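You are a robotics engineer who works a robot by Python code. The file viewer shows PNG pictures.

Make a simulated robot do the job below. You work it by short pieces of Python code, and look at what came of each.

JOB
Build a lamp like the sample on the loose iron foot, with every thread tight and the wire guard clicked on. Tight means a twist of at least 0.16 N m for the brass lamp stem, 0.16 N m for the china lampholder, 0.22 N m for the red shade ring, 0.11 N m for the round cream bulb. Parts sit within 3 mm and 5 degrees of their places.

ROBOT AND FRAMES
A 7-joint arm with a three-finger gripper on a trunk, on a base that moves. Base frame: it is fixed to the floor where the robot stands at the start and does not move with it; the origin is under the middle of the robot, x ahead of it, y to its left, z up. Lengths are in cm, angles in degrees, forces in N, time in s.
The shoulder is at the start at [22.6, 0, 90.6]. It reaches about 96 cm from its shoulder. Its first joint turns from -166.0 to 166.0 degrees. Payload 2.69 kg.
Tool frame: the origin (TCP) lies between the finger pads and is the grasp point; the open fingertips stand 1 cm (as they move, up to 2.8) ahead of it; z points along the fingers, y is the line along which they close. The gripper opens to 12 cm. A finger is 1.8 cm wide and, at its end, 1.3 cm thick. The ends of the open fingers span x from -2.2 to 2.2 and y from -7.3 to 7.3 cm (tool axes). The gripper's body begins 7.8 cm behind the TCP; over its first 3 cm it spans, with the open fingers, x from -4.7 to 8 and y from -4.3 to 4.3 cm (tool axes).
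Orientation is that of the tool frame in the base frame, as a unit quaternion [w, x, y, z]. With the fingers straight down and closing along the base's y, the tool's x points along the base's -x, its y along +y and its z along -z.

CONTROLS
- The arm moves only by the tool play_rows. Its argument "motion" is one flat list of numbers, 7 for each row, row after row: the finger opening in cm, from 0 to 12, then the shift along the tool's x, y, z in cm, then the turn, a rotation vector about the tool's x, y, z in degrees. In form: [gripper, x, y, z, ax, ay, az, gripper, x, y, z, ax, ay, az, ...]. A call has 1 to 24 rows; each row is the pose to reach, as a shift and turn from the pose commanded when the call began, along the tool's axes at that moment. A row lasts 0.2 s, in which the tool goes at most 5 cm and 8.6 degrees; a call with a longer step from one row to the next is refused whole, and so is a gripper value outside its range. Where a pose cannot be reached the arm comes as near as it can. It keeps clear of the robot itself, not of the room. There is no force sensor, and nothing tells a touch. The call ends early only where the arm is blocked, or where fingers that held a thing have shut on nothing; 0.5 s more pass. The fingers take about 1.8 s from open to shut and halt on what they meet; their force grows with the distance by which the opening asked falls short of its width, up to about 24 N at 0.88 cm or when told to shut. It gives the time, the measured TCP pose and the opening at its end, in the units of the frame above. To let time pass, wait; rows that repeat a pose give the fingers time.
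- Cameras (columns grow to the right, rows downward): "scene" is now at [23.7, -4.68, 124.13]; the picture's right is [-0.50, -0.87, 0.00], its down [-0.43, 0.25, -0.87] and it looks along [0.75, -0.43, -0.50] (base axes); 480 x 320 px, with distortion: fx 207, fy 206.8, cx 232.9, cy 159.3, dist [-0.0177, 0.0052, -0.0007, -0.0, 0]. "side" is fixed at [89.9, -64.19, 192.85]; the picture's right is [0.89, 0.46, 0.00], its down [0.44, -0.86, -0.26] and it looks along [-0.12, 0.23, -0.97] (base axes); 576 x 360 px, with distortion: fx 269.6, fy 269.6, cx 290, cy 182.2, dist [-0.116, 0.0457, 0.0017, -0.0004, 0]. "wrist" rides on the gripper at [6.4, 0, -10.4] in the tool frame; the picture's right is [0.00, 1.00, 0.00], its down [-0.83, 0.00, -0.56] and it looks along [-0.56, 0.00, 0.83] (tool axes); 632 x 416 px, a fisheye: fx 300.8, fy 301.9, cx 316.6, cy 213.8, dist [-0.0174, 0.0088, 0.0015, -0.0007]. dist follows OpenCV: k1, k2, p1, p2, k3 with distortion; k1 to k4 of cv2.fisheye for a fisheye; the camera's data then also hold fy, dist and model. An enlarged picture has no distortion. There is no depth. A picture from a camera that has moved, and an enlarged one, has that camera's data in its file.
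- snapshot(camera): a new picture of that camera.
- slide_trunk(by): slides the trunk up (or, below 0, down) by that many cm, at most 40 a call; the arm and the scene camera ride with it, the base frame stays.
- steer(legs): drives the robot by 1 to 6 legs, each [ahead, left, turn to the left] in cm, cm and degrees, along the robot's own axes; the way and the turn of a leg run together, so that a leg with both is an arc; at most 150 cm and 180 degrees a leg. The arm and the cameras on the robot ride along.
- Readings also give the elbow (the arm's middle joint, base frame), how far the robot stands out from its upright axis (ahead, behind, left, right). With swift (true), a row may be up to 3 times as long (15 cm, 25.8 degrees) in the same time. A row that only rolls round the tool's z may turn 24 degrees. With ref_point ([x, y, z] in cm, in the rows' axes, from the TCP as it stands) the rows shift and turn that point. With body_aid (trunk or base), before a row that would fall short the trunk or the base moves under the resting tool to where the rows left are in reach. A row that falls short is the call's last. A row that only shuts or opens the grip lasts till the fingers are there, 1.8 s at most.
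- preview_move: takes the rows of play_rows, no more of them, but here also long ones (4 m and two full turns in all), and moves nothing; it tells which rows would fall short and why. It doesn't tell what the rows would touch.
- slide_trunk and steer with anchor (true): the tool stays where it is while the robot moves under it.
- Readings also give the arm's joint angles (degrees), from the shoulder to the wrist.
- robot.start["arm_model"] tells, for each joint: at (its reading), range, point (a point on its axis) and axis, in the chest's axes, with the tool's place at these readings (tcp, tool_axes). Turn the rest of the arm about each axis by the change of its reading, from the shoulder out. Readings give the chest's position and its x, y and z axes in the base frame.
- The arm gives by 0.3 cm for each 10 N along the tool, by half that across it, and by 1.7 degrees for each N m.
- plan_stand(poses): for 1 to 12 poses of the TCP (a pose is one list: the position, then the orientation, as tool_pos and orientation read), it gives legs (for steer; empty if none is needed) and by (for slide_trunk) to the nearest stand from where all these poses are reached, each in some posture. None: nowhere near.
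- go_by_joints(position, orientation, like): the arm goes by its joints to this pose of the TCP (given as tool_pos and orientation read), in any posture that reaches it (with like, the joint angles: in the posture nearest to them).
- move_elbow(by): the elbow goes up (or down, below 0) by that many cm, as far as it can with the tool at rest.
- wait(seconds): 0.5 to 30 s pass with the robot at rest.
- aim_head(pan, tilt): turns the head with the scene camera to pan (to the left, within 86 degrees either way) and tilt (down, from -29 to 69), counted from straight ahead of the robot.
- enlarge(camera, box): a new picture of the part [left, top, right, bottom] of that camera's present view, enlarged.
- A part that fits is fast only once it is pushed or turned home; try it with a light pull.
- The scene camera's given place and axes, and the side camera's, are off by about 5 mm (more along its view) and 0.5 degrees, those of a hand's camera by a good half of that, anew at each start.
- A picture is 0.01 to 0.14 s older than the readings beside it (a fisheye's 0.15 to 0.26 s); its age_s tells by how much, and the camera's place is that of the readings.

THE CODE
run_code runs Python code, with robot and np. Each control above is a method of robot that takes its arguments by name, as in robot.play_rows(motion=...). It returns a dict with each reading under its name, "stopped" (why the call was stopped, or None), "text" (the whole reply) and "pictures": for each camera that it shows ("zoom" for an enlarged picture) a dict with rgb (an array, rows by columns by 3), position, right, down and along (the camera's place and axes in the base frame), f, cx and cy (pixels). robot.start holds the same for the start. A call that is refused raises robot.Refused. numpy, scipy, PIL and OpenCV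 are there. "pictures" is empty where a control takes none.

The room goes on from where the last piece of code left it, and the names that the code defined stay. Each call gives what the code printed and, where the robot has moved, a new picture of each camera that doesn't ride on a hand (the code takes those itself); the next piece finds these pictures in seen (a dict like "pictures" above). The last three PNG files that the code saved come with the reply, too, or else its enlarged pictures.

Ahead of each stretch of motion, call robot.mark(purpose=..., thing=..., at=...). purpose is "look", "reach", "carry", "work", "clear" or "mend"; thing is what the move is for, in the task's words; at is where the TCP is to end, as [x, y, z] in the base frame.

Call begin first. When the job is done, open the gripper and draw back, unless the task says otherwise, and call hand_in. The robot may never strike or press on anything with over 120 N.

Request:
begin()

```text
The code runs in /workdir/runs/start0.
time_s: 0.0
tool_pos: [55.06, 2.71, 104.04]
orientation: [0.002, 0.0, 1.0, -0.001]
opening: 11.97
joint angles: [-69.8, 118.9, 49.0, 105.3, 47.0, 115.2, 123.4]
elbow: [35.58, 27.85, 110.09]
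trunk travel left (down, up): [-48.3, 13.0]
robot x, y, heading: [-0.0, 0.06, -0.1]
stands out: [60.1, 30.6, 34.7, 30.6]
chest position: [12.62, -0.0, 90.55]
chest axes: [[1.0, 0.0, 0.0], [0.0, 1.0, 0.0], [0.0, 0.0, 1.0]]
head pan, tilt: [-30.0, 29.8]
at 0 s; pictures: scene, side
```

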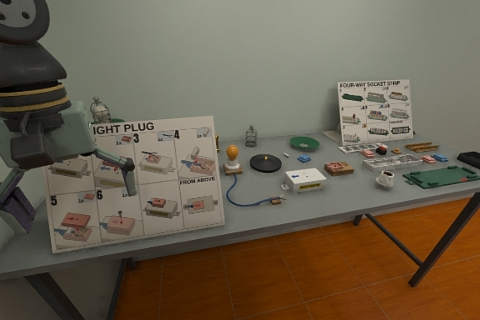

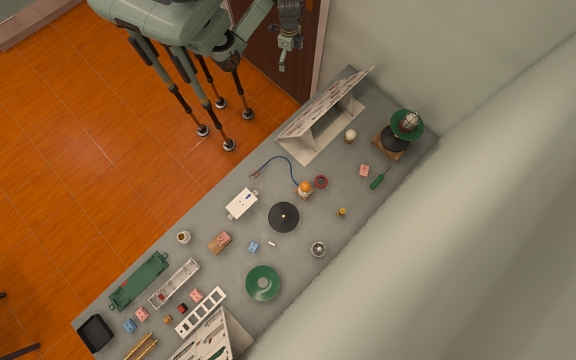

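```python
print(robot.start.keys())
for k,v in robot.start.items():
    if k!='pictures': print(k,v)
for k,v in robot.start['pictures'].items():
    print(k,{a:b for a,b in v.items() if a!='rgb'})
r=robot.enlarge(camera='side',box=[330,90,450,200])
r=robot.enlarge(camera='side',box=[240,160,360,270])
r=robot.enlarge(camera='scene',box=[200,110,340,210])
print(r['text'])
```

```text
dict_keys(['stopped', 'text', 'time_s', 'tool_pos', 'orientation', 'opening', 'joint angles', 'elbow', 'trunk travel left (down, up)', 'robot x, y, heading', 'stands out', 'chest position', 'chest axes', 'head pan, tilt', 'pictures', 'arm_model'])
stopped None
text time_s: 0.0
tool_pos: [55.06, 2.71, 104.04]
orientation: [0.002, 0.0, 1.0, -0.001]
opening: 11.97
joint angles: [-69.8, 118.9, 49.0, 105.3, 47.0, 115.2, 123.4]
elbow: [35.58, 27.85, 110.09]
trunk travel left (down, up): [-48.3, 13.0]
robot x, y, heading: [-0.0, 0.06, -0.1]
stands out: [60.1, 30.6, 34.7, 30.6]
chest position: [12.62, -0.0, 90.55]
chest axes: [[1.0, 0.0, 0.0], [0.0, 1.0, 0.0], [0.0, 0.0, 1.0]]
head pan, tilt: [-30.0, 29.8]
time_s 0.0
tool_pos [55.06, 2.71, 104.04]
orientation [0.002, 0.0, 1.0, -0.001]
opening 11.97
joint angles [-69.8, 118.9, 49.0, 105.3, 47.0, 115.2, 123.4]
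elbow [35.58, 27.85, 110.09]
trunk travel left (down, up) [-48.3, 13.0]
robot x, y, heading [-0.0, 0.06, -0.1]
stands out [60.1, 30.6, 34.7, 30.6]
chest position [12.62, -0.0, 90.55]
chest axes [[1.0, 0.0, 0.0], [0.0, 1.0, 0.0], [0.0, 0.0, 1.0]]
head pan, tilt [-30.0, 29.8]
arm_model {'at': [-69.77, 118.93, 49.03, 105.34, 46.98, 115.16, 123.41], 'range': [[-164.0, 164.0], [-66.0, 124.0], [-147.0, 147.0], [2.0, 147.0], [-164.0, 164.0], [-115.0, 115.0], [-172.0, 172.0]], 'point': [[10.0, 0.0, 10.0], [10.0, 0.0, 0.0], [13.27, 8.87, 5.22], [23.01, 27.59, 19.44], [30.33, 21.16, 26.52], [42.5, 2.65, 36.94], [42.51, 2.65, 29.94]], 'axis': [[0.0, 0.0, -1.0], [0.9383, -0.3459, 0.0], [0.3027, 0.8212, 0.4837], [0.7415, 0.1159, -0.6608], [0.4973, -0.7561, 0.4255], [0.8351, 0.55, 0.0012], [0.0012, 0.0004, -1.0]], 'slides': [False, False, False, False, False, False, False], 'tcp': [42.53, 2.66, 13.4], 'tool_axes': [[-1.0, 0.0007, -0.0012], [0.0007, 1.0, 0.0004], [0.0012, 0.0004, -1.0]]}
scene {'position': array([ 23.7 ,  -4.68, 124.13]), 'right': array([-0.5002, -0.8659,  0.    ]), 'down': array([-0.4309,  0.249 , -0.8674]), 'along': array([ 0.751 , -0.4339, -0.4977]), 'f': 207.0, 'cx': 232.9, 'cy': 159.3, 'fy': 206.8, 'dist': array([-0.0177,  0.0052, -0.0007, -0.    ,  0.    ]), 'model': 'radial', 'age_s': 0.134}
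wrist {'position': array([ 48.74,   2.59, 114.32]), 'right': array([-4.1e-03,  1.0e+00, -8.0e-04]), 'down': array([0.8309, 0.0039, 0.5565]), 'along': array([ 0.5565,  0.0016, -0.8309]), 'f': 300.8, 'cx': 316.6, 'cy': 213.8, 'fy': 301.9, 'dist': array([-0.0174,  0.0088,  0.0015, -0.0007]), 'model': 'fisheye', 'age_s': 0.212}
side {'position': array([ 89.9 , -64.19, 192.85]), 'right': array([0.8897, 0.4565, 0.    ]), 'down': array([ 0.4414, -0.8602, -0.2553]), 'along': array([-0.1166,  0.2272, -0.9669]), 'f': 269.6, 'cx': 290.0, 'cy': 182.2, 'fy': 269.6, 'dist': array([-0.116 ,  0.0457,  0.0017, -0.0004,  0.    ]), 'model': 'radial', 'age_s': 0.109}
3.18 times; it has an f, cx and cy of its own
at 0 s; pictures: 002_zoom.png, 003_zoom.png, 004_zoom.png
```

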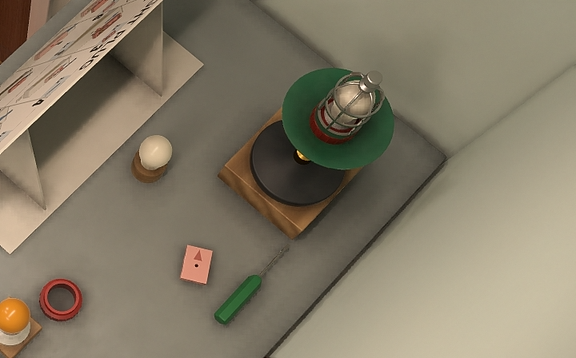

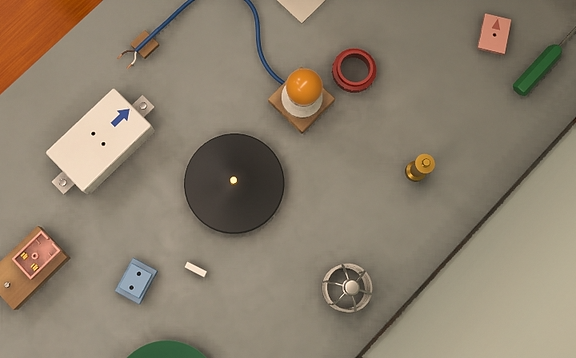

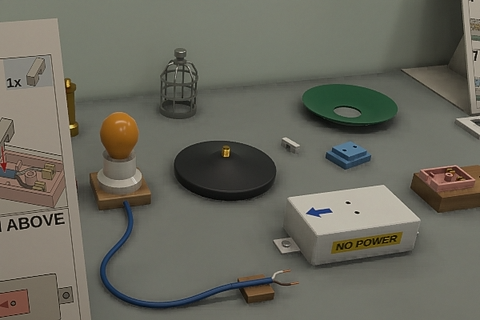

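```python
from PIL import Image
import cv2
def save(rgb,name,scale=1):
    im=Image.fromarray(rgb)
    if scale!=1: im=im.resize((int(im.width*scale),int(im.height*scale)),Image.LANCZOS)
    im.save(name)
Z={}
def zoom(cam,box,name,scale=2):
    r=robot.enlarge(camera=cam,box=box); p=r['pictures']['zoom']; Z[name]=p
    save(p['rgb'],name+'.png',scale); return p
p=zoom('side',[375,100,435,160],'s_sample')
print({a:b for a,b in p.items() if a!='rgb'}, p['rgb'].shape)
zoom('scene',[345,153,425,207],'c_holder')
zoom('scene',[65,85,145,139],'c_sample')
```

```text
{'position': array([ 89.9 , -64.19, 192.85]), 'right': array([0.8897, 0.4565, 0.    ]), 'down': array([ 0.4414, -0.8602, -0.2553]), 'along': array([-0.1166,  0.2272, -0.9669]), 'f': 1522.6, 'cx': -382.9, 'cy': 485.7, 'age_s': 0.109} (358, 576, 3)
at 0 s; pictures: s_sample.png, c_holder.png, c_sample.png
```

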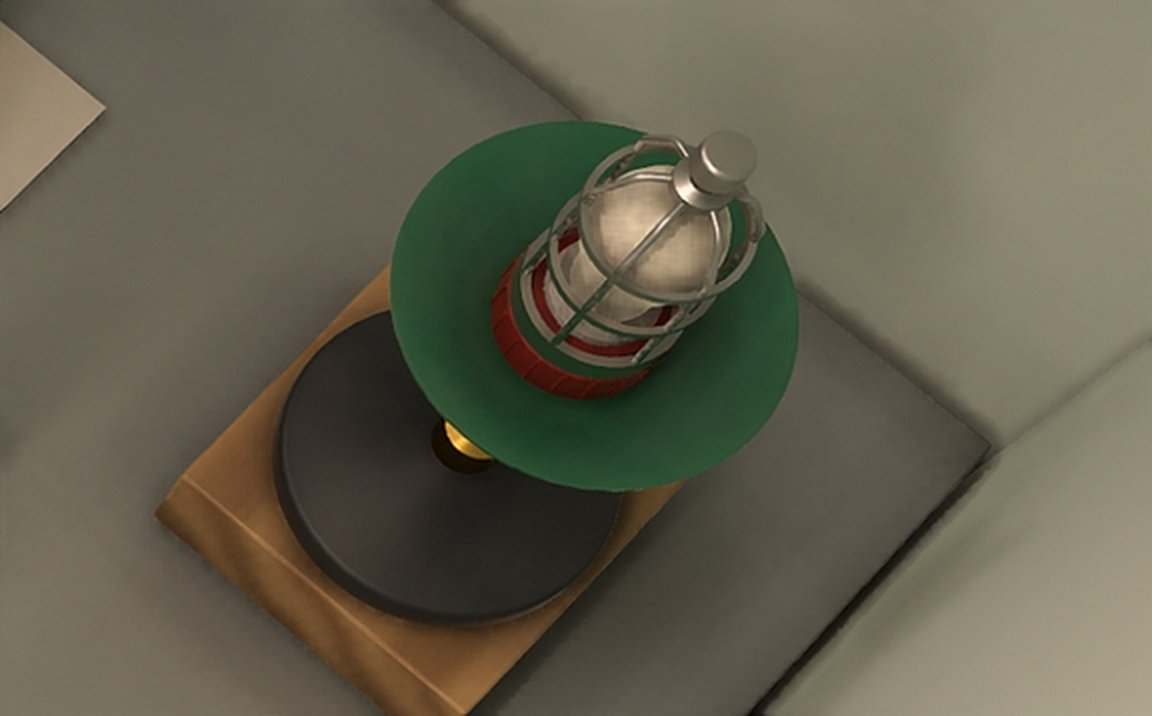

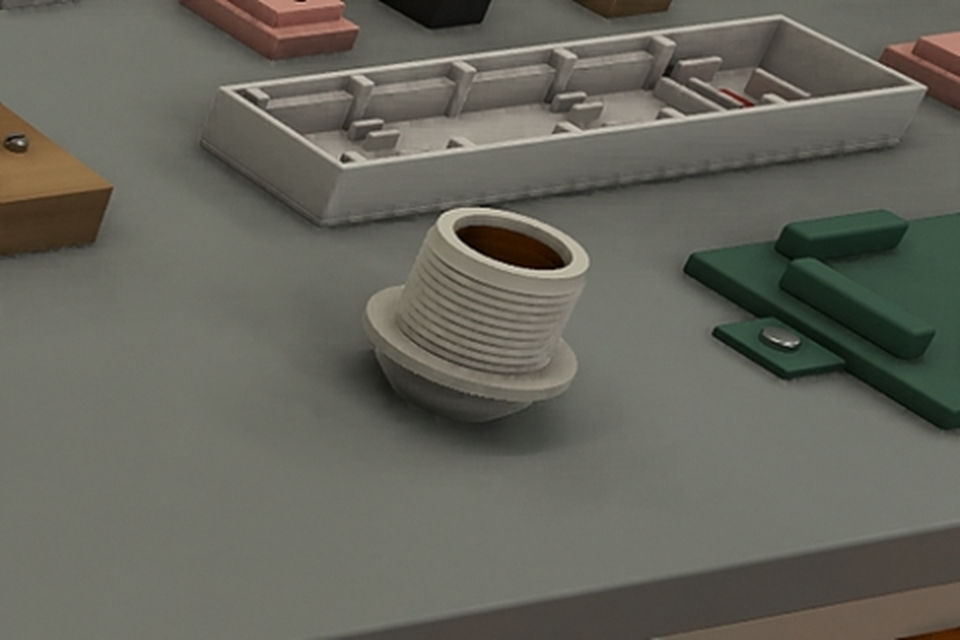

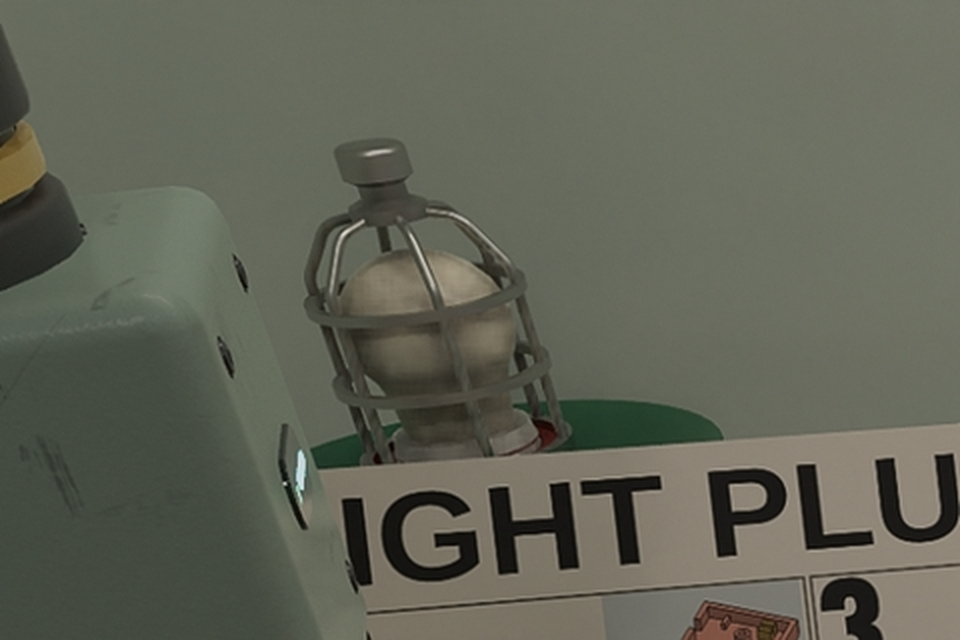

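```python
zoom('scene',[225,122,305,176],'c_foot')
zoom('scene',[270,120,350,174],'c_shade')
zoom('scene',[185,122,265,176],'c_stem')
```

```text
at 0 s; pictures: c_foot.png, c_shade.png, c_stem.png
```

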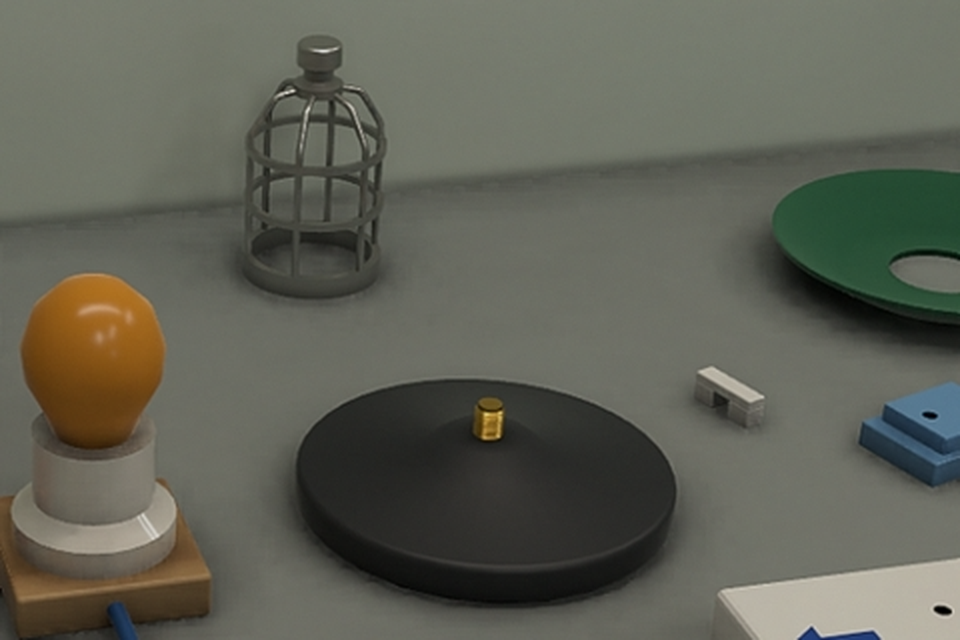

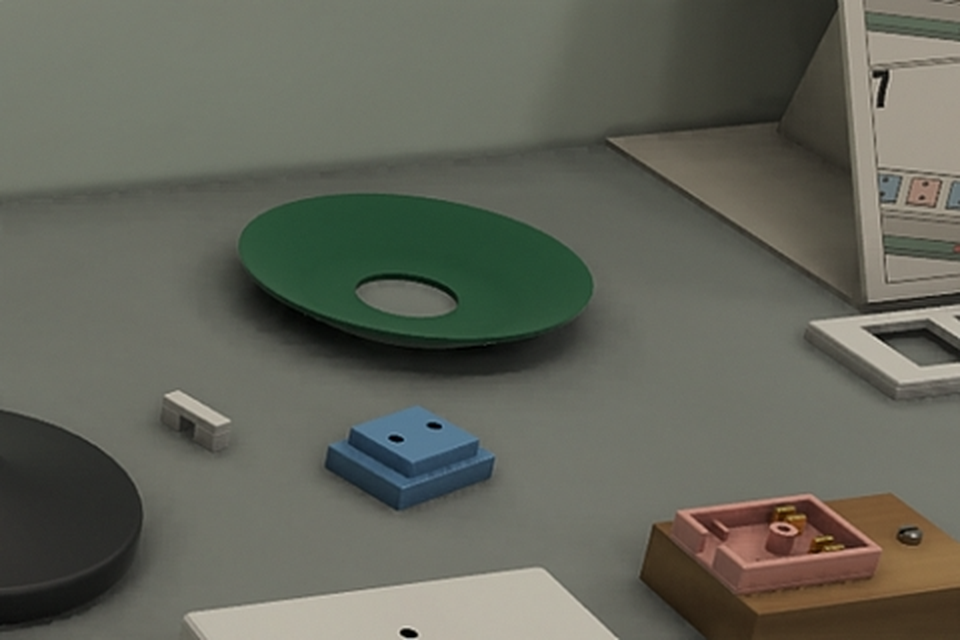

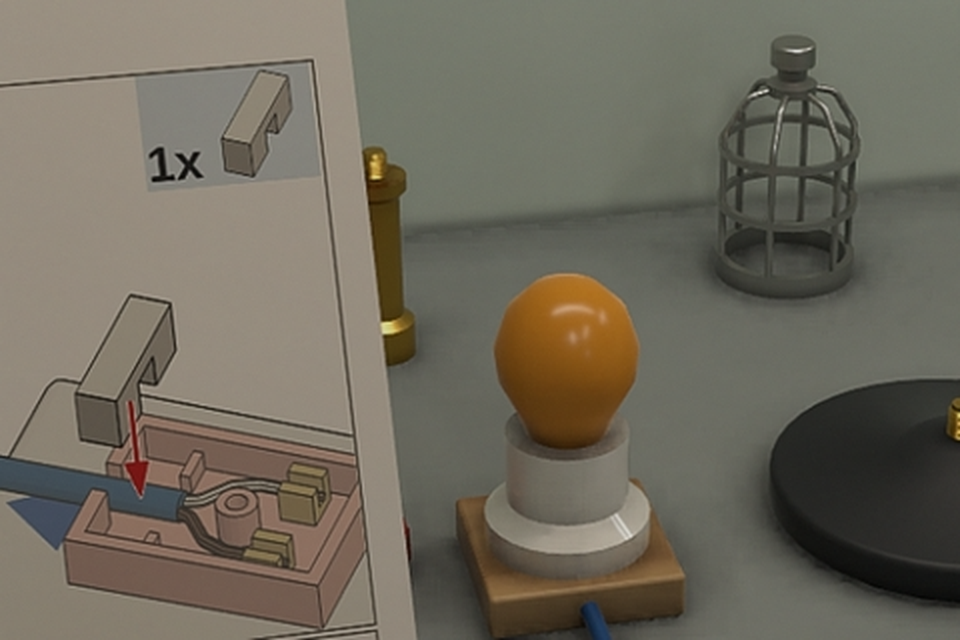

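```python
zoom('side',[262,172,358,232],'s_foot')
zoom('side',[240,238,336,304],'s_shade')
zoom('side',[140,207,236,267],'s_holder')
```

```text
at 0 s; pictures: s_foot.png, s_shade.png, s_holder.png
```

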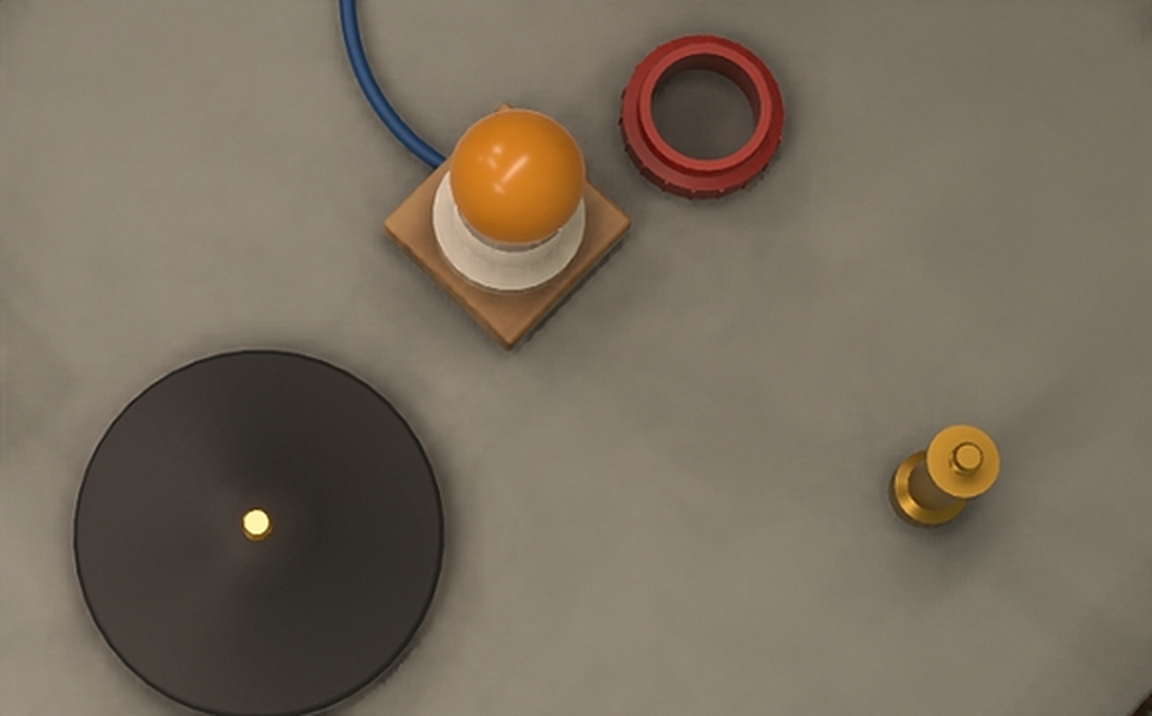

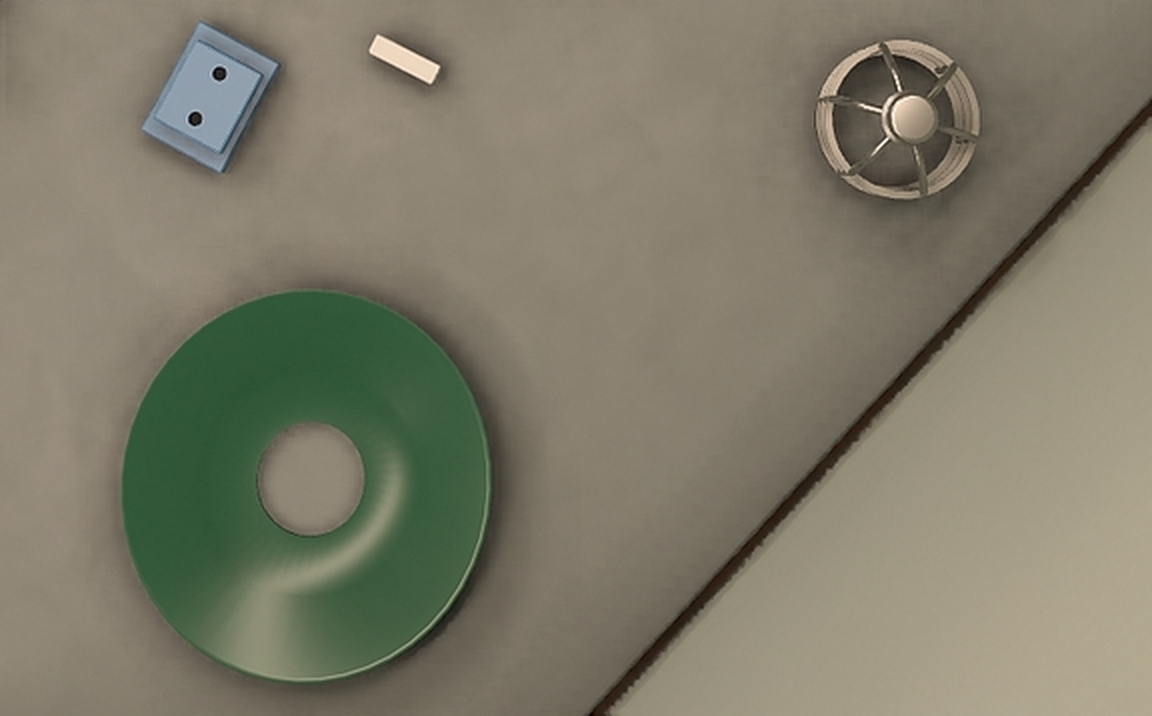

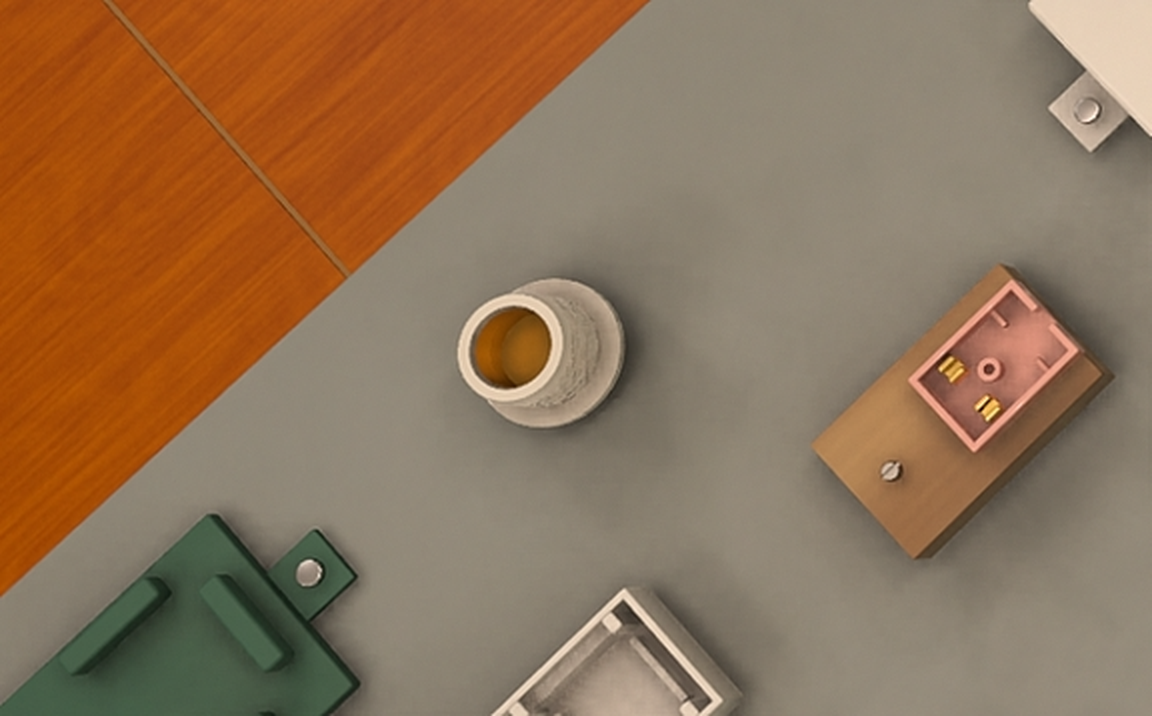

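```python
zoom('side',[305,107,401,167],'s_bulb')
r=robot.snapshot(camera='wrist'); save(r['pictures']['wrist']['rgb'],'w0.png',2)
r=robot.snapshot(camera='side'); save(r['pictures']['side']['rgb'],'side0.png',2.5)
```

```text
at 0 s; pictures: s_bulb.png, w0.png, side0.png
```

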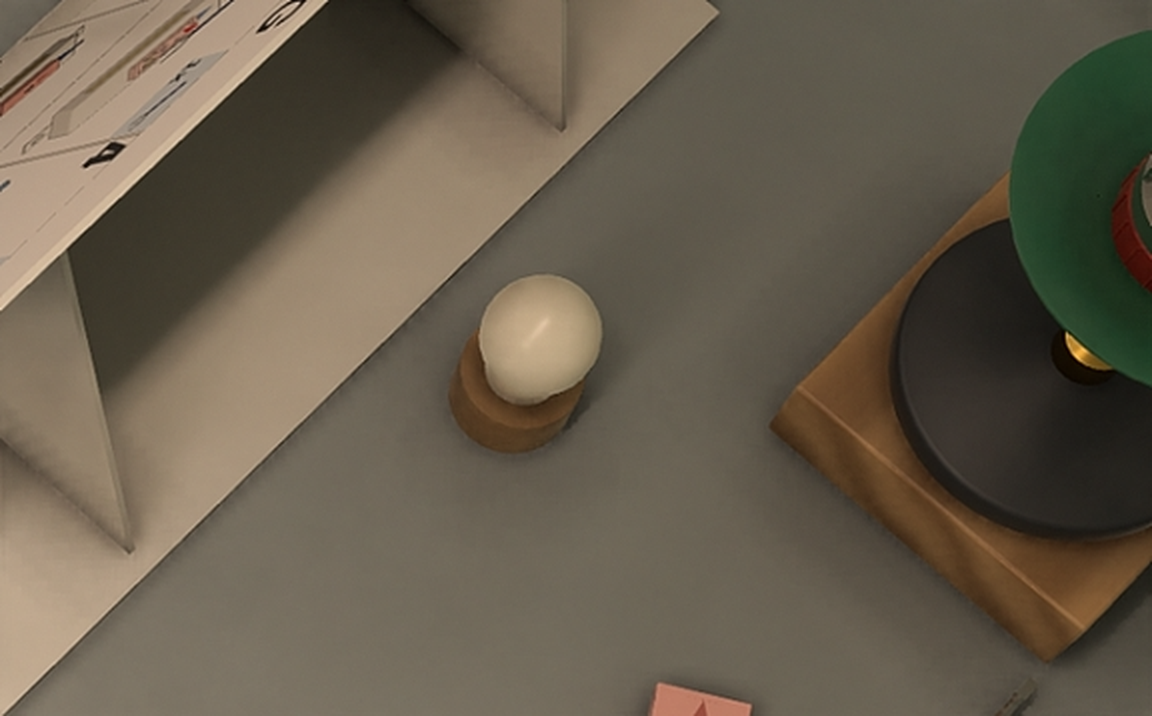

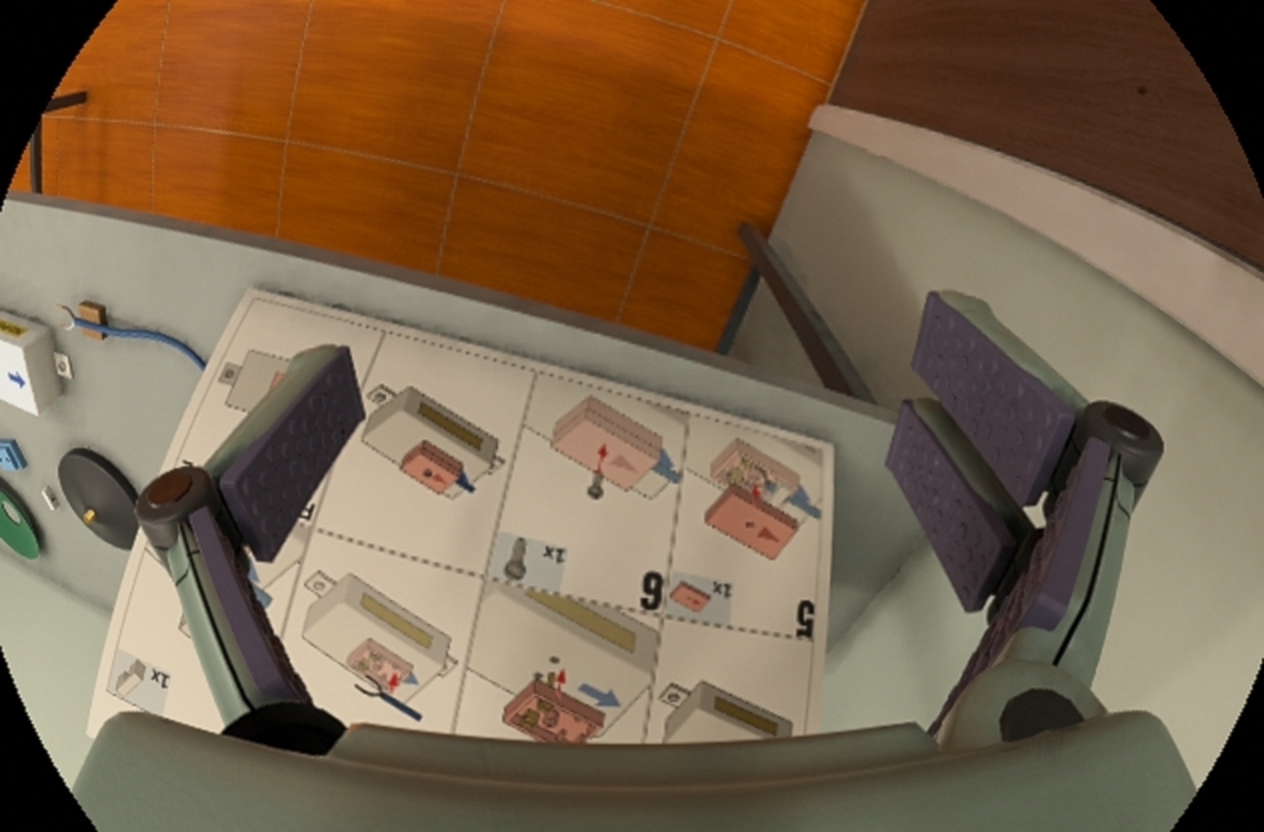

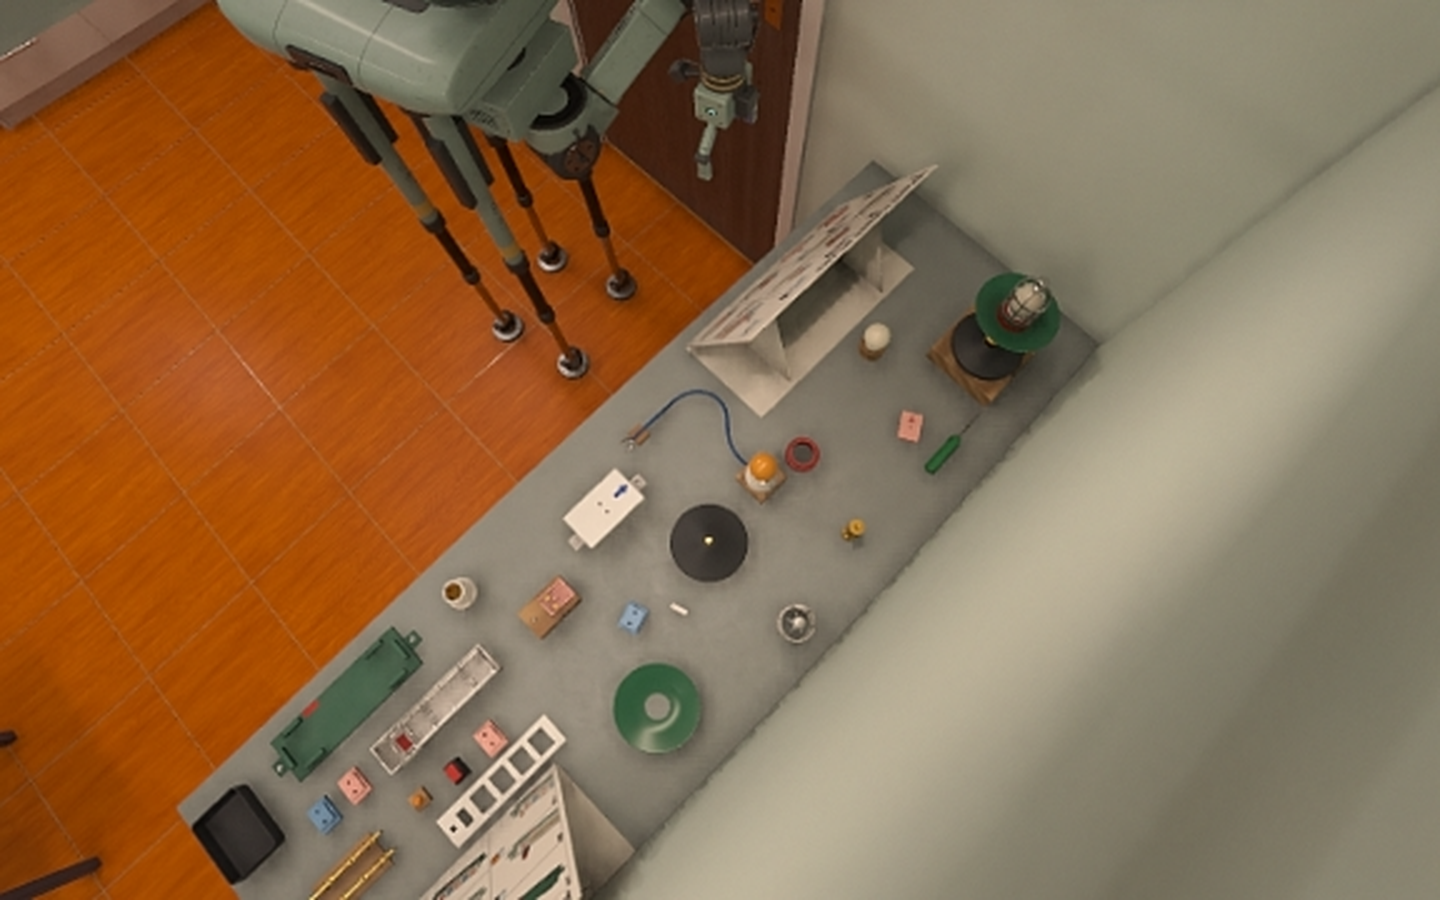

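```python
from scipy.spatial.transform import Rotation as Rot
from scipy.optimize import least_squares
np.set_printoptions(precision=2,suppress=True,linewidth=150)
def camR(p): return np.array([p['right'],p['down'],p['along']],float).T
def ray(p,u,v,scale=1):
    u=(u+0.5)/scale-0.5; v=(v+0.5)/scale-0.5
    fx=p['f']; fy=p.get('fy',fx)
    K=np.array([[fx,0,p['cx']],[0,fy,p['cy']],[0,0,1.]])
    if 'dist' in p and p['dist'] is not None:
        pt=np.array([[[u,v]]],float)
        if p.get('model')=='fisheye': x,y=cv2.fisheye.undistortPoints(pt,K,np.array(p['dist'],float))[0,0]
        else: x,y=cv2.undistortPoints(pt,K,np.array(p['dist'],float))[0,0]
    else: x,y=(u-p['cx'])/fx,(v-p['cy'])/fy
    d=camR(p)@np.array([x,y,1.]); return np.array(p['position'],float),d/np.linalg.norm(d)
def proj(p,P,scale=1):
    P=np.atleast_2d(np.array(P,float)); c=(P-np.array(p['position']))@np.linalg.inv(camR(p)).T
    fx=p['f']; fy=p.get('fy',fx)
    if 'dist' in p and p['dist'] is not None:
        k=p['dist']
        if p.get('model')=='fisheye':
            r=np.hypot(c[:,0],c[:,1]); th=np.arctan2(r,c[:,2]); td=th*(1+k[0]*th**2+k[1]*th**4+k[2]*th**6+k[3]*th**8)
            x=c[:,0]/np.maximum(r,1e-9)*td; y=c[:,1]/np.maximum(r,1e-9)*td
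        else:
            x0=c[:,0]/c[:,2]; y0=c[:,1]/c[:,2]; r2=x0**2+y0**2; g=1+k[0]*r2+k[1]*r2**2+k[4]*r2**3
            x=x0*g+2*k[2]*x0*y0+k[3]*(r2+2*x0**2); y=y0*g+k[2]*(r2+2*y0**2)+2*k[3]*x0*y0
    else: x=c[:,0]/c[:,2]; y=c[:,1]/c[:,2]
    uv=np.stack([x*fx+p['cx'],y*fy+p['cy']],1)
    return (uv+0.5)*scale-0.5
def tri(*rays):
    A=np.zeros((3,3));b=np.zeros(3)
    for o,d in rays:
        M=np.eye(3)-np.outer(d,d);A+=M;b+=M@o
    X=np.linalg.solve(A,b)
    return X,[round(float(np.linalg.norm(np.cross(X-o,d))),2) for o,d in rays]
def onz(r,z):
    o,d=r; return o+d*(z-o[2])/d[2]
R2=lambda n,u,v: ray(Z[n],u,v,2)
print('stud top',tri(R2('c_foot',490,404),R2('s_foot',256,522)))
print('guard top',tri(R2('c_foot',320,43),R2('s_shade',912,118)))
print('stem top',tri(R2('c_stem',373,152),R2('s_foot',967,457)))
print('holder top',tri(R2('c_holder',514,245),R2('s_holder',511,347)))
print('shade hole',tri(R2('c_shade',407,295),R2('s_shade',310,479)))
print('shade rim',tri(R2('c_shade',416,266),R2('s_shade',306,486)))
print('blue hole1',tri(R2('c_shade',395,438),R2('s_shade',219,73)))
print('blue hole2',tri(R2('c_shade',434,425),R2('s_shade',194,119)))
print('screw',tri(R2('c_holder',781,335),R2('s_holder',309,572)))
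print('screw2',tri(R2('c_shade',909,532),R2('s_holder',890,471)))
print('sample top',tri(R2('c_sample',370,146),R2('s_sample',728,156)))
print('orange',tri(R2('c_foot',93,345),R2('s_foot',517,175)))
print('wood corner bottom',tri(R2('c_shade',641,574),R2('s_holder',1113,376)))
```

```text
stud top (array([ 80.58, -52.61,  83.66]), [0.29, 0.29])
guard top (array([ 99.07, -58.02,  89.64]), [0.24, 0.24])
stem top (array([100.94, -40.41,  88.06]), [0.2, 0.2])
holder top (array([ 47.95, -79.03,  85.01]), [0.48, 0.48])
shade hole (array([ 85.28, -79.79,  80.11]), [0.41, 0.41])
shade rim (array([ 85.28, -79.93,  81.4 ]), [0.45, 0.45])
blue hole1 (array([ 75.18, -68.25,  81.47]), [0.36, 0.36])
blue hole2 (array([ 75.16, -70.19,  81.47]), [0.36, 0.36])
screw (array([ 44.07, -89.55,  80.43]), [0.52, 0.52])
screw2 (array([ 61.26, -76.91,  82.21]), [0.4, 0.4])
sample top (array([108.97,   0.28, 107.68]), [0.11, 0.11])
orange (array([ 83.44, -38.68,  88.29]), [0.23, 0.23])
wood corner bottom (array([ 66.15, -70.62,  79.9 ]), [0.4, 0.4])
at 0 s; pictures: none, as the robot has not moved
```

```python
side0=r['pictures']['side']; scene0=robot.start['pictures']['scene']; w0=robot.start['pictures']['wrist']
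S=lambda u,v: ray(side0,u,v,2.5)
zt=79.6
for n,(u,v) in dict(c1=(874,161),c2=(1099,343),c3=(178,808),back=(640,850),cardL=(690,350),cardLb=(762,415),cardRb=(913,268),card2=(556,766),card2b=(634,853),ring=(802,455),bulbstand=(872,350),sample=(980,355)).items():
    print(n,onz(S(u,v),zt))
for n,(u,v) in dict(f1=(572,364),f2=(621,286),f3=(507,326),f4=(552,259),wall=(750,262),wall2=(610,147)).items():
    print(n,onz(S(u,v),1))
print('card top',tri(S(778,317),R2('c_stem',340,-50)), tri(S(778,317),ray(scene0,213,115)))
print('card2 top',ray(scene0,338,82))
print('card top R',onz(S(937,166),105))
print('bulb',onz(R2('s_bulb',541,333),86))
print('ring',onz(R2('s_foot',704,104),81.6))
def dia(n,a,b,z): return np.linalg.norm(onz(R2(n,*a),z)-onz(R2(n,*b),z))
print('foot',dia('s_foot',(74,535),(444,535),81))
print('stud',dia('s_foot',(242,524),(272,524),83.5))
print('stem top flange',dia('s_foot',(927,461),(1000,461),87))
print('ring',dia('s_foot',(620,115),(785,115),80.6),dia('s_foot',(638,105),(771,105),81.6),dia('s_foot',(651,105),(759,105),81.6))
print('shade',dia('s_shade',(122,486),(492,486),81.4),dia('s_shade',(257,479),(365,479),80))
print('guard',dia('s_shade',(816,119),(981,119),85),dia('s_shade',(889,118),(935,118),89.6))
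print('holder',dia('s_holder',(458,347),(564,347),85),dia('s_holder',(470,347),(552,347),85),dia('s_holder',(550,278),(550,428),81.7))
print('bulb',dia('s_bulb',(480,333),(602,333),86))
```

```text
c1 [74.7  31.38 79.6 ]
c2 [128.94  14.46  79.6 ]
c3 [  23.92 -130.72   79.6 ]
back [ 93.26 -99.89  79.6 ]
cardL [ 61.32 -22.75  79.6 ]
cardLb [ 78.5  -27.94  79.6 ]
cardRb [91.11 12.   79.6 ]
card2 [ 75.47 -95.15  79.6 ]
card2b [  92.64 -100.71   79.6 ]
ring [ 87.95 -31.31  79.6 ]
bulbstand [90.87 -7.45 79.6 ]
sample [109.18   1.1   79.6 ]
f1 [ 11.19 -14.55   1.  ]
f2 [11.36 15.66  1.  ]
f3 [-14.12 -12.74   1.  ]
f4 [-13.86  14.2    1.  ]
wall [44.14 42.12  1.  ]
wall2 [-19.43  61.18   1.  ]
card top (array([ 75.55, -25.24, 106.61]), [2.83, 2.83]) (array([ 75.71, -25.45, 107.27]), [2.71, 2.71])
card2 top (array([ 23.7 ,  -4.68, 124.13]), array([ 0.56, -0.82, -0.15]))
card top R [ 87.33  13.93 105.  ]
bulb [90.72 -7.73 86.  ]
ring [ 88.   -31.39  81.6 ]
foot 12.964788256199654
stud 1.0286082777042589
stem top flange 2.4351150907075265
ring 6.003956376712915 4.800411541491796 3.8980785449707605
shade 13.774059175237108 4.073472568287336
guard 6.136118035022806 1.6378560821434716
holder 3.6845358426037302 2.8503013122028786 5.293441893622819
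bulb 4.564298575800053
at 0 s; pictures: none, as the robot has not moved
```

```python
zoom('side',[230,0,350,75],'s_hand')
zoom('side',[260,55,400,170],'s_card')
zoom('scene',[0,0,240,260],'c_hand')
```

```text
at 0 s; pictures: s_hand.png, s_card.png, c_hand.png
```

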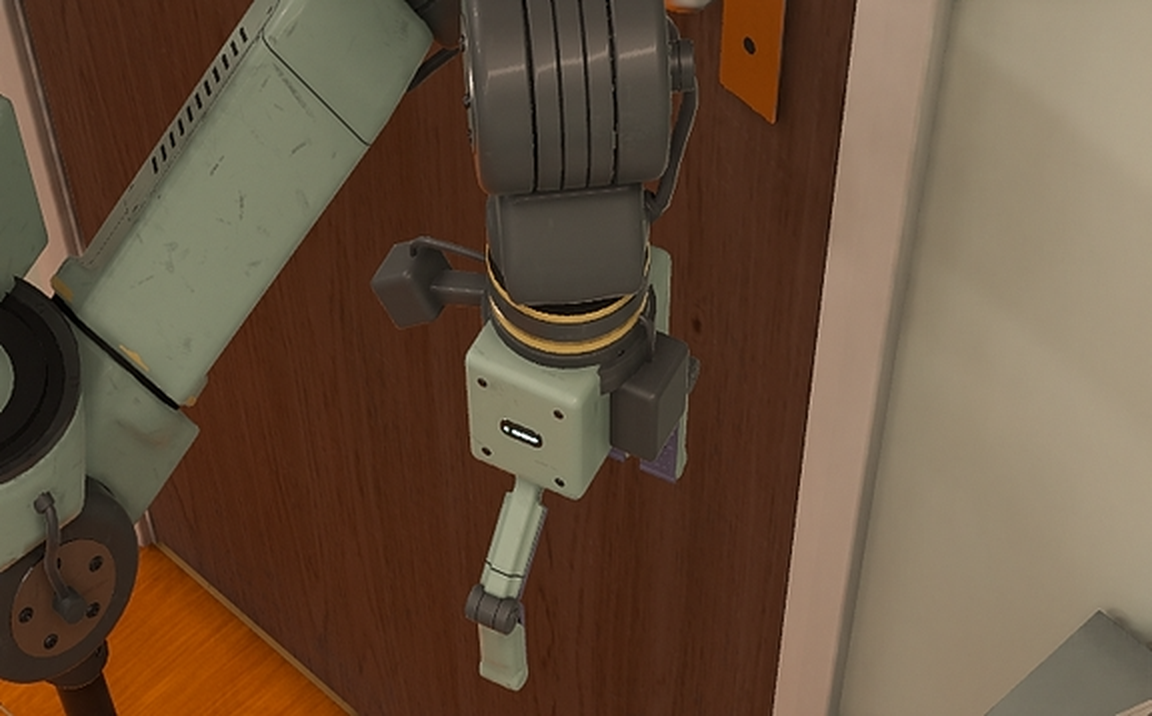

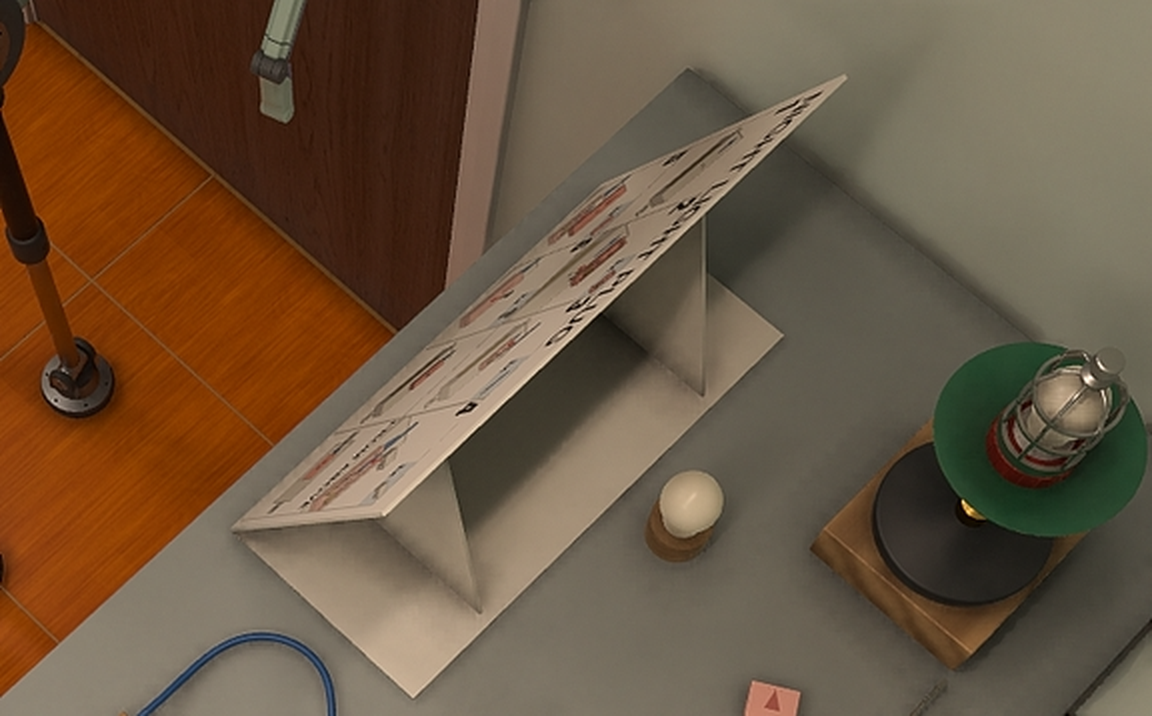

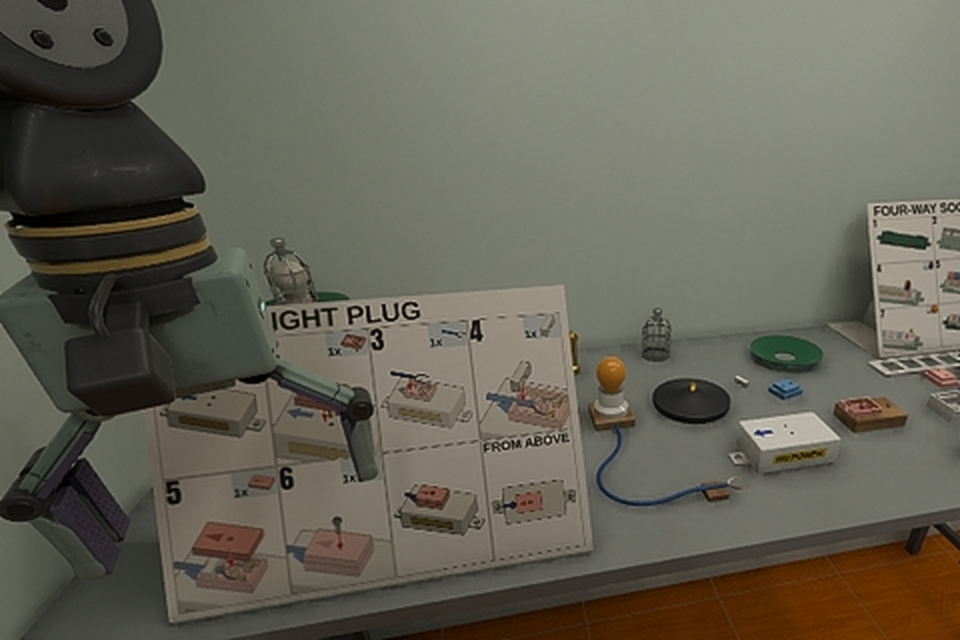

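```python
ct=tri(R2('s_card',385,515),R2('c_hand',563,285)); print('card top',ct)
print('card top far',onz(R2('s_card',845,75),ct[0][2]))
print('card bottom',tri(R2('s_card',233,530),R2('c_hand',594,551)))
TH=np.radians(-17.4); U=np.array([np.cos(TH),np.sin(TH),0]); V=np.array([-np.sin(TH),np.cos(TH),0]); ZZ=np.array([0,0,1.])
uv=lambda P: np.array([np.dot(P,U),np.dot(P,V),P[2]])
print(uv(ct[0]),uv(onz(R2('s_card',845,75),ct[0][2])))
print('card2 top',tri(S(582,895),R2('c_hand',868,203)))
print('back edge',uv(onz(R2('s_shade',590,710),79.6)),uv(onz(R2('s_shade',1145,100),79.6)),uv(onz(R2('s_shade',1150,120),79.6)))
print('front edge',uv(onz(R2('s_holder',648,0),79.6)),uv(onz(R2('s_holder',0,597),79.6)))
AM=robot.start['arm_model']
def fk(q,full=False):
    R=np.eye(3);t=np.zeros(3);pts=[]
    for i in range(7):
        a=np.array(AM['axis'][i]);a=a/np.linalg.norm(a);p=np.array(AM['point'][i])
        pts.append(R@p+t)
        Ri=Rot.from_rotvec(a*np.radians(q[i]-AM['at'][i])).as_matrix()
        t=R@(p-Ri@p)+t;R=R@Ri
    T=R@np.array(AM['tcp'])+t; RT=R@np.array(AM['tool_axes']).T
    return (T,RT,pts) if full else (T,RT)
def Rdown(yaw):
    # yaw: azimuth (deg) of the tool's +x (camera side) in the base frame
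    a=np.radians(yaw); x=np.array([np.cos(a),np.sin(a),0]); z=np.array([0,0,-1.]); return np.array([x,np.cross(z,x),z]).T
def quat(R):
    x,y,z,w=Rot.from_matrix(R).as_quat(); return [w,x,y,z]
def q2R(q): return Rot.from_quat([q[1],q[2],q[3],q[0]]).as_matrix()
lo=np.array(AM['range'])[:,0];hi=np.array(AM['range'])[:,1]
def ik(P,R,chest,Rc,q0):
    Pc=Rc.T@(np.array(P)-chest);Rr=Rc.T@R
    def f(q):
        T,RT=fk(q); return np.r_[T-Pc,30*Rot.from_matrix(RT.T@Rr).as_rotvec(),0.002*(q-q0)]
    s=least_squares(f,np.clip(q0,lo+.1,hi-.1),bounds=(lo,hi)); return s.x,np.linalg.norm(s.fun[:6])
q0=np.array(robot.start['joint angles'])
Rc=np.array([U,V,ZZ]).T
for cu,cv in [(26,-24)]:
  chest=U*(cu+12.62)+V*cv+ZZ*102.5
  for n,P in dict(foot=[80.6,-52.6,91],foothi=[80.6,-52.6,114],stem=[100.9,-40.4,87],guard=[99,-58,90],holder=[48,-79,86],ring=[88,-31.4,82],bulb=[90.7,-7.7,87],bulbhi=[90.7,-7.7,100]).items():
    q,e=ik(P,Rdown(180-17.4),chest,Rc,q0); print(n,q,round(e,2),uv(chest+Rc@fk(q,True)[2][3]))
```

```text
card top (array([ 74.83, -27.55, 106.2 ]), [0.11, 0.11])
card top far [ 87.31  13.   106.2 ]
card bottom (array([ 60.3 , -22.93,  79.72]), [0.37, 0.37])
[ 79.64  -3.91 106.2 ] [ 79.42  38.51 106.2 ]
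card2 top (array([ 88.44, -99.05, 107.2 ]), [0.46, 0.46])
back edge [118.66 -48.66  79.6 ] [118.68 -17.76  79.6 ] [119.32 -18.19  79.6 ]
front edge [ 61.72 -50.24  79.6 ] [ 61.78 -80.45  79.6 ]
foot [-55.36 101.66  79.28 112.88  75.04  95.12 120.71] 0.0 [ 71.44   2.92 110.42]
foothi [-51.01 120.19  64.21  89.    57.48 112.63 128.26] 0.0 [ 70.19  -2.42 121.93]
stem [-51.13  96.72  86.62  72.39  84.59  95.24 158.29] 0.0 [ 73.79   1.6  106.92]
guard [-32.    99.29  86.09  66.19  83.02  97.28 145.05] 0.0 [ 80.58  -8.19 108.55]
holder [  0.37 103.95  87.28 118.15  76.41  85.81  61.64] 0.0 [ 83.49 -27.76 111.34]
ring [-77.26  93.17  87.96 105.4   86.4   91.12 151.77] 0.0 [ 59.99  10.27 104.61]
bulb [-89.53  94.13  82.94  89.97  89.99  96.3  172.  ] 5.62 [ 52.42  11.84 105.53]
bulbhi [-84.75  95.2   64.81  83.4   89.99 114.15 172.  ] 6.45 [ 55.07  11.27 107.26]
at 0 s; pictures: none, as the robot has not moved
```

```python
r=robot.preview_move(motion=[12,-20,-20,-10,0,0,0]); print(r)
poses=[list(P)+quat(Rdown(180-17.4)) for P in ([80.6,-52.6,91],[80.6,-52.6,114],[100.9,-40.4,87],[99,-58,90],[48,-79,86],[88,-31.4,82],[90.7,-7.7,87],[85,-80,85])]
print(robot.plan_stand(poses=poses))
zoom('side',[60,0,340,175],'s_robot')
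print([m for m in dir(robot) if not m.startswith('_')])
```

```text
{'stopped': None, 'text': 'would fall short: row 1 (row 1: joint 2, 6 at its end (1 is at the shoulder); short by 22.8 cm and 0.0 degrees; the last pose is in reach with the trunk moved by 10.0 cm; with body_aid the robot looks for a place from which the rows are in reach)', 'would fall short': 'row 1 (row 1: joint 2, 6 at its end (1 is at the shoulder); short by 22.8 cm and 0.0 degrees; the last pose is in reach with the trunk moved by 10.0 cm; with body_aid the robot looks for a place from which the rows are in reach)', 'pictures': {}}
{'stopped': None, 'text': 'legs: [[37.5, -30.0, 0.0]]\nby: 10.0', 'legs': [[37.5, -30.0, 0.0]], 'by': 10.0, 'pictures': {}}
['Refused', 'start']
at 0 s; pictures: scene, side, s_robot.png
```

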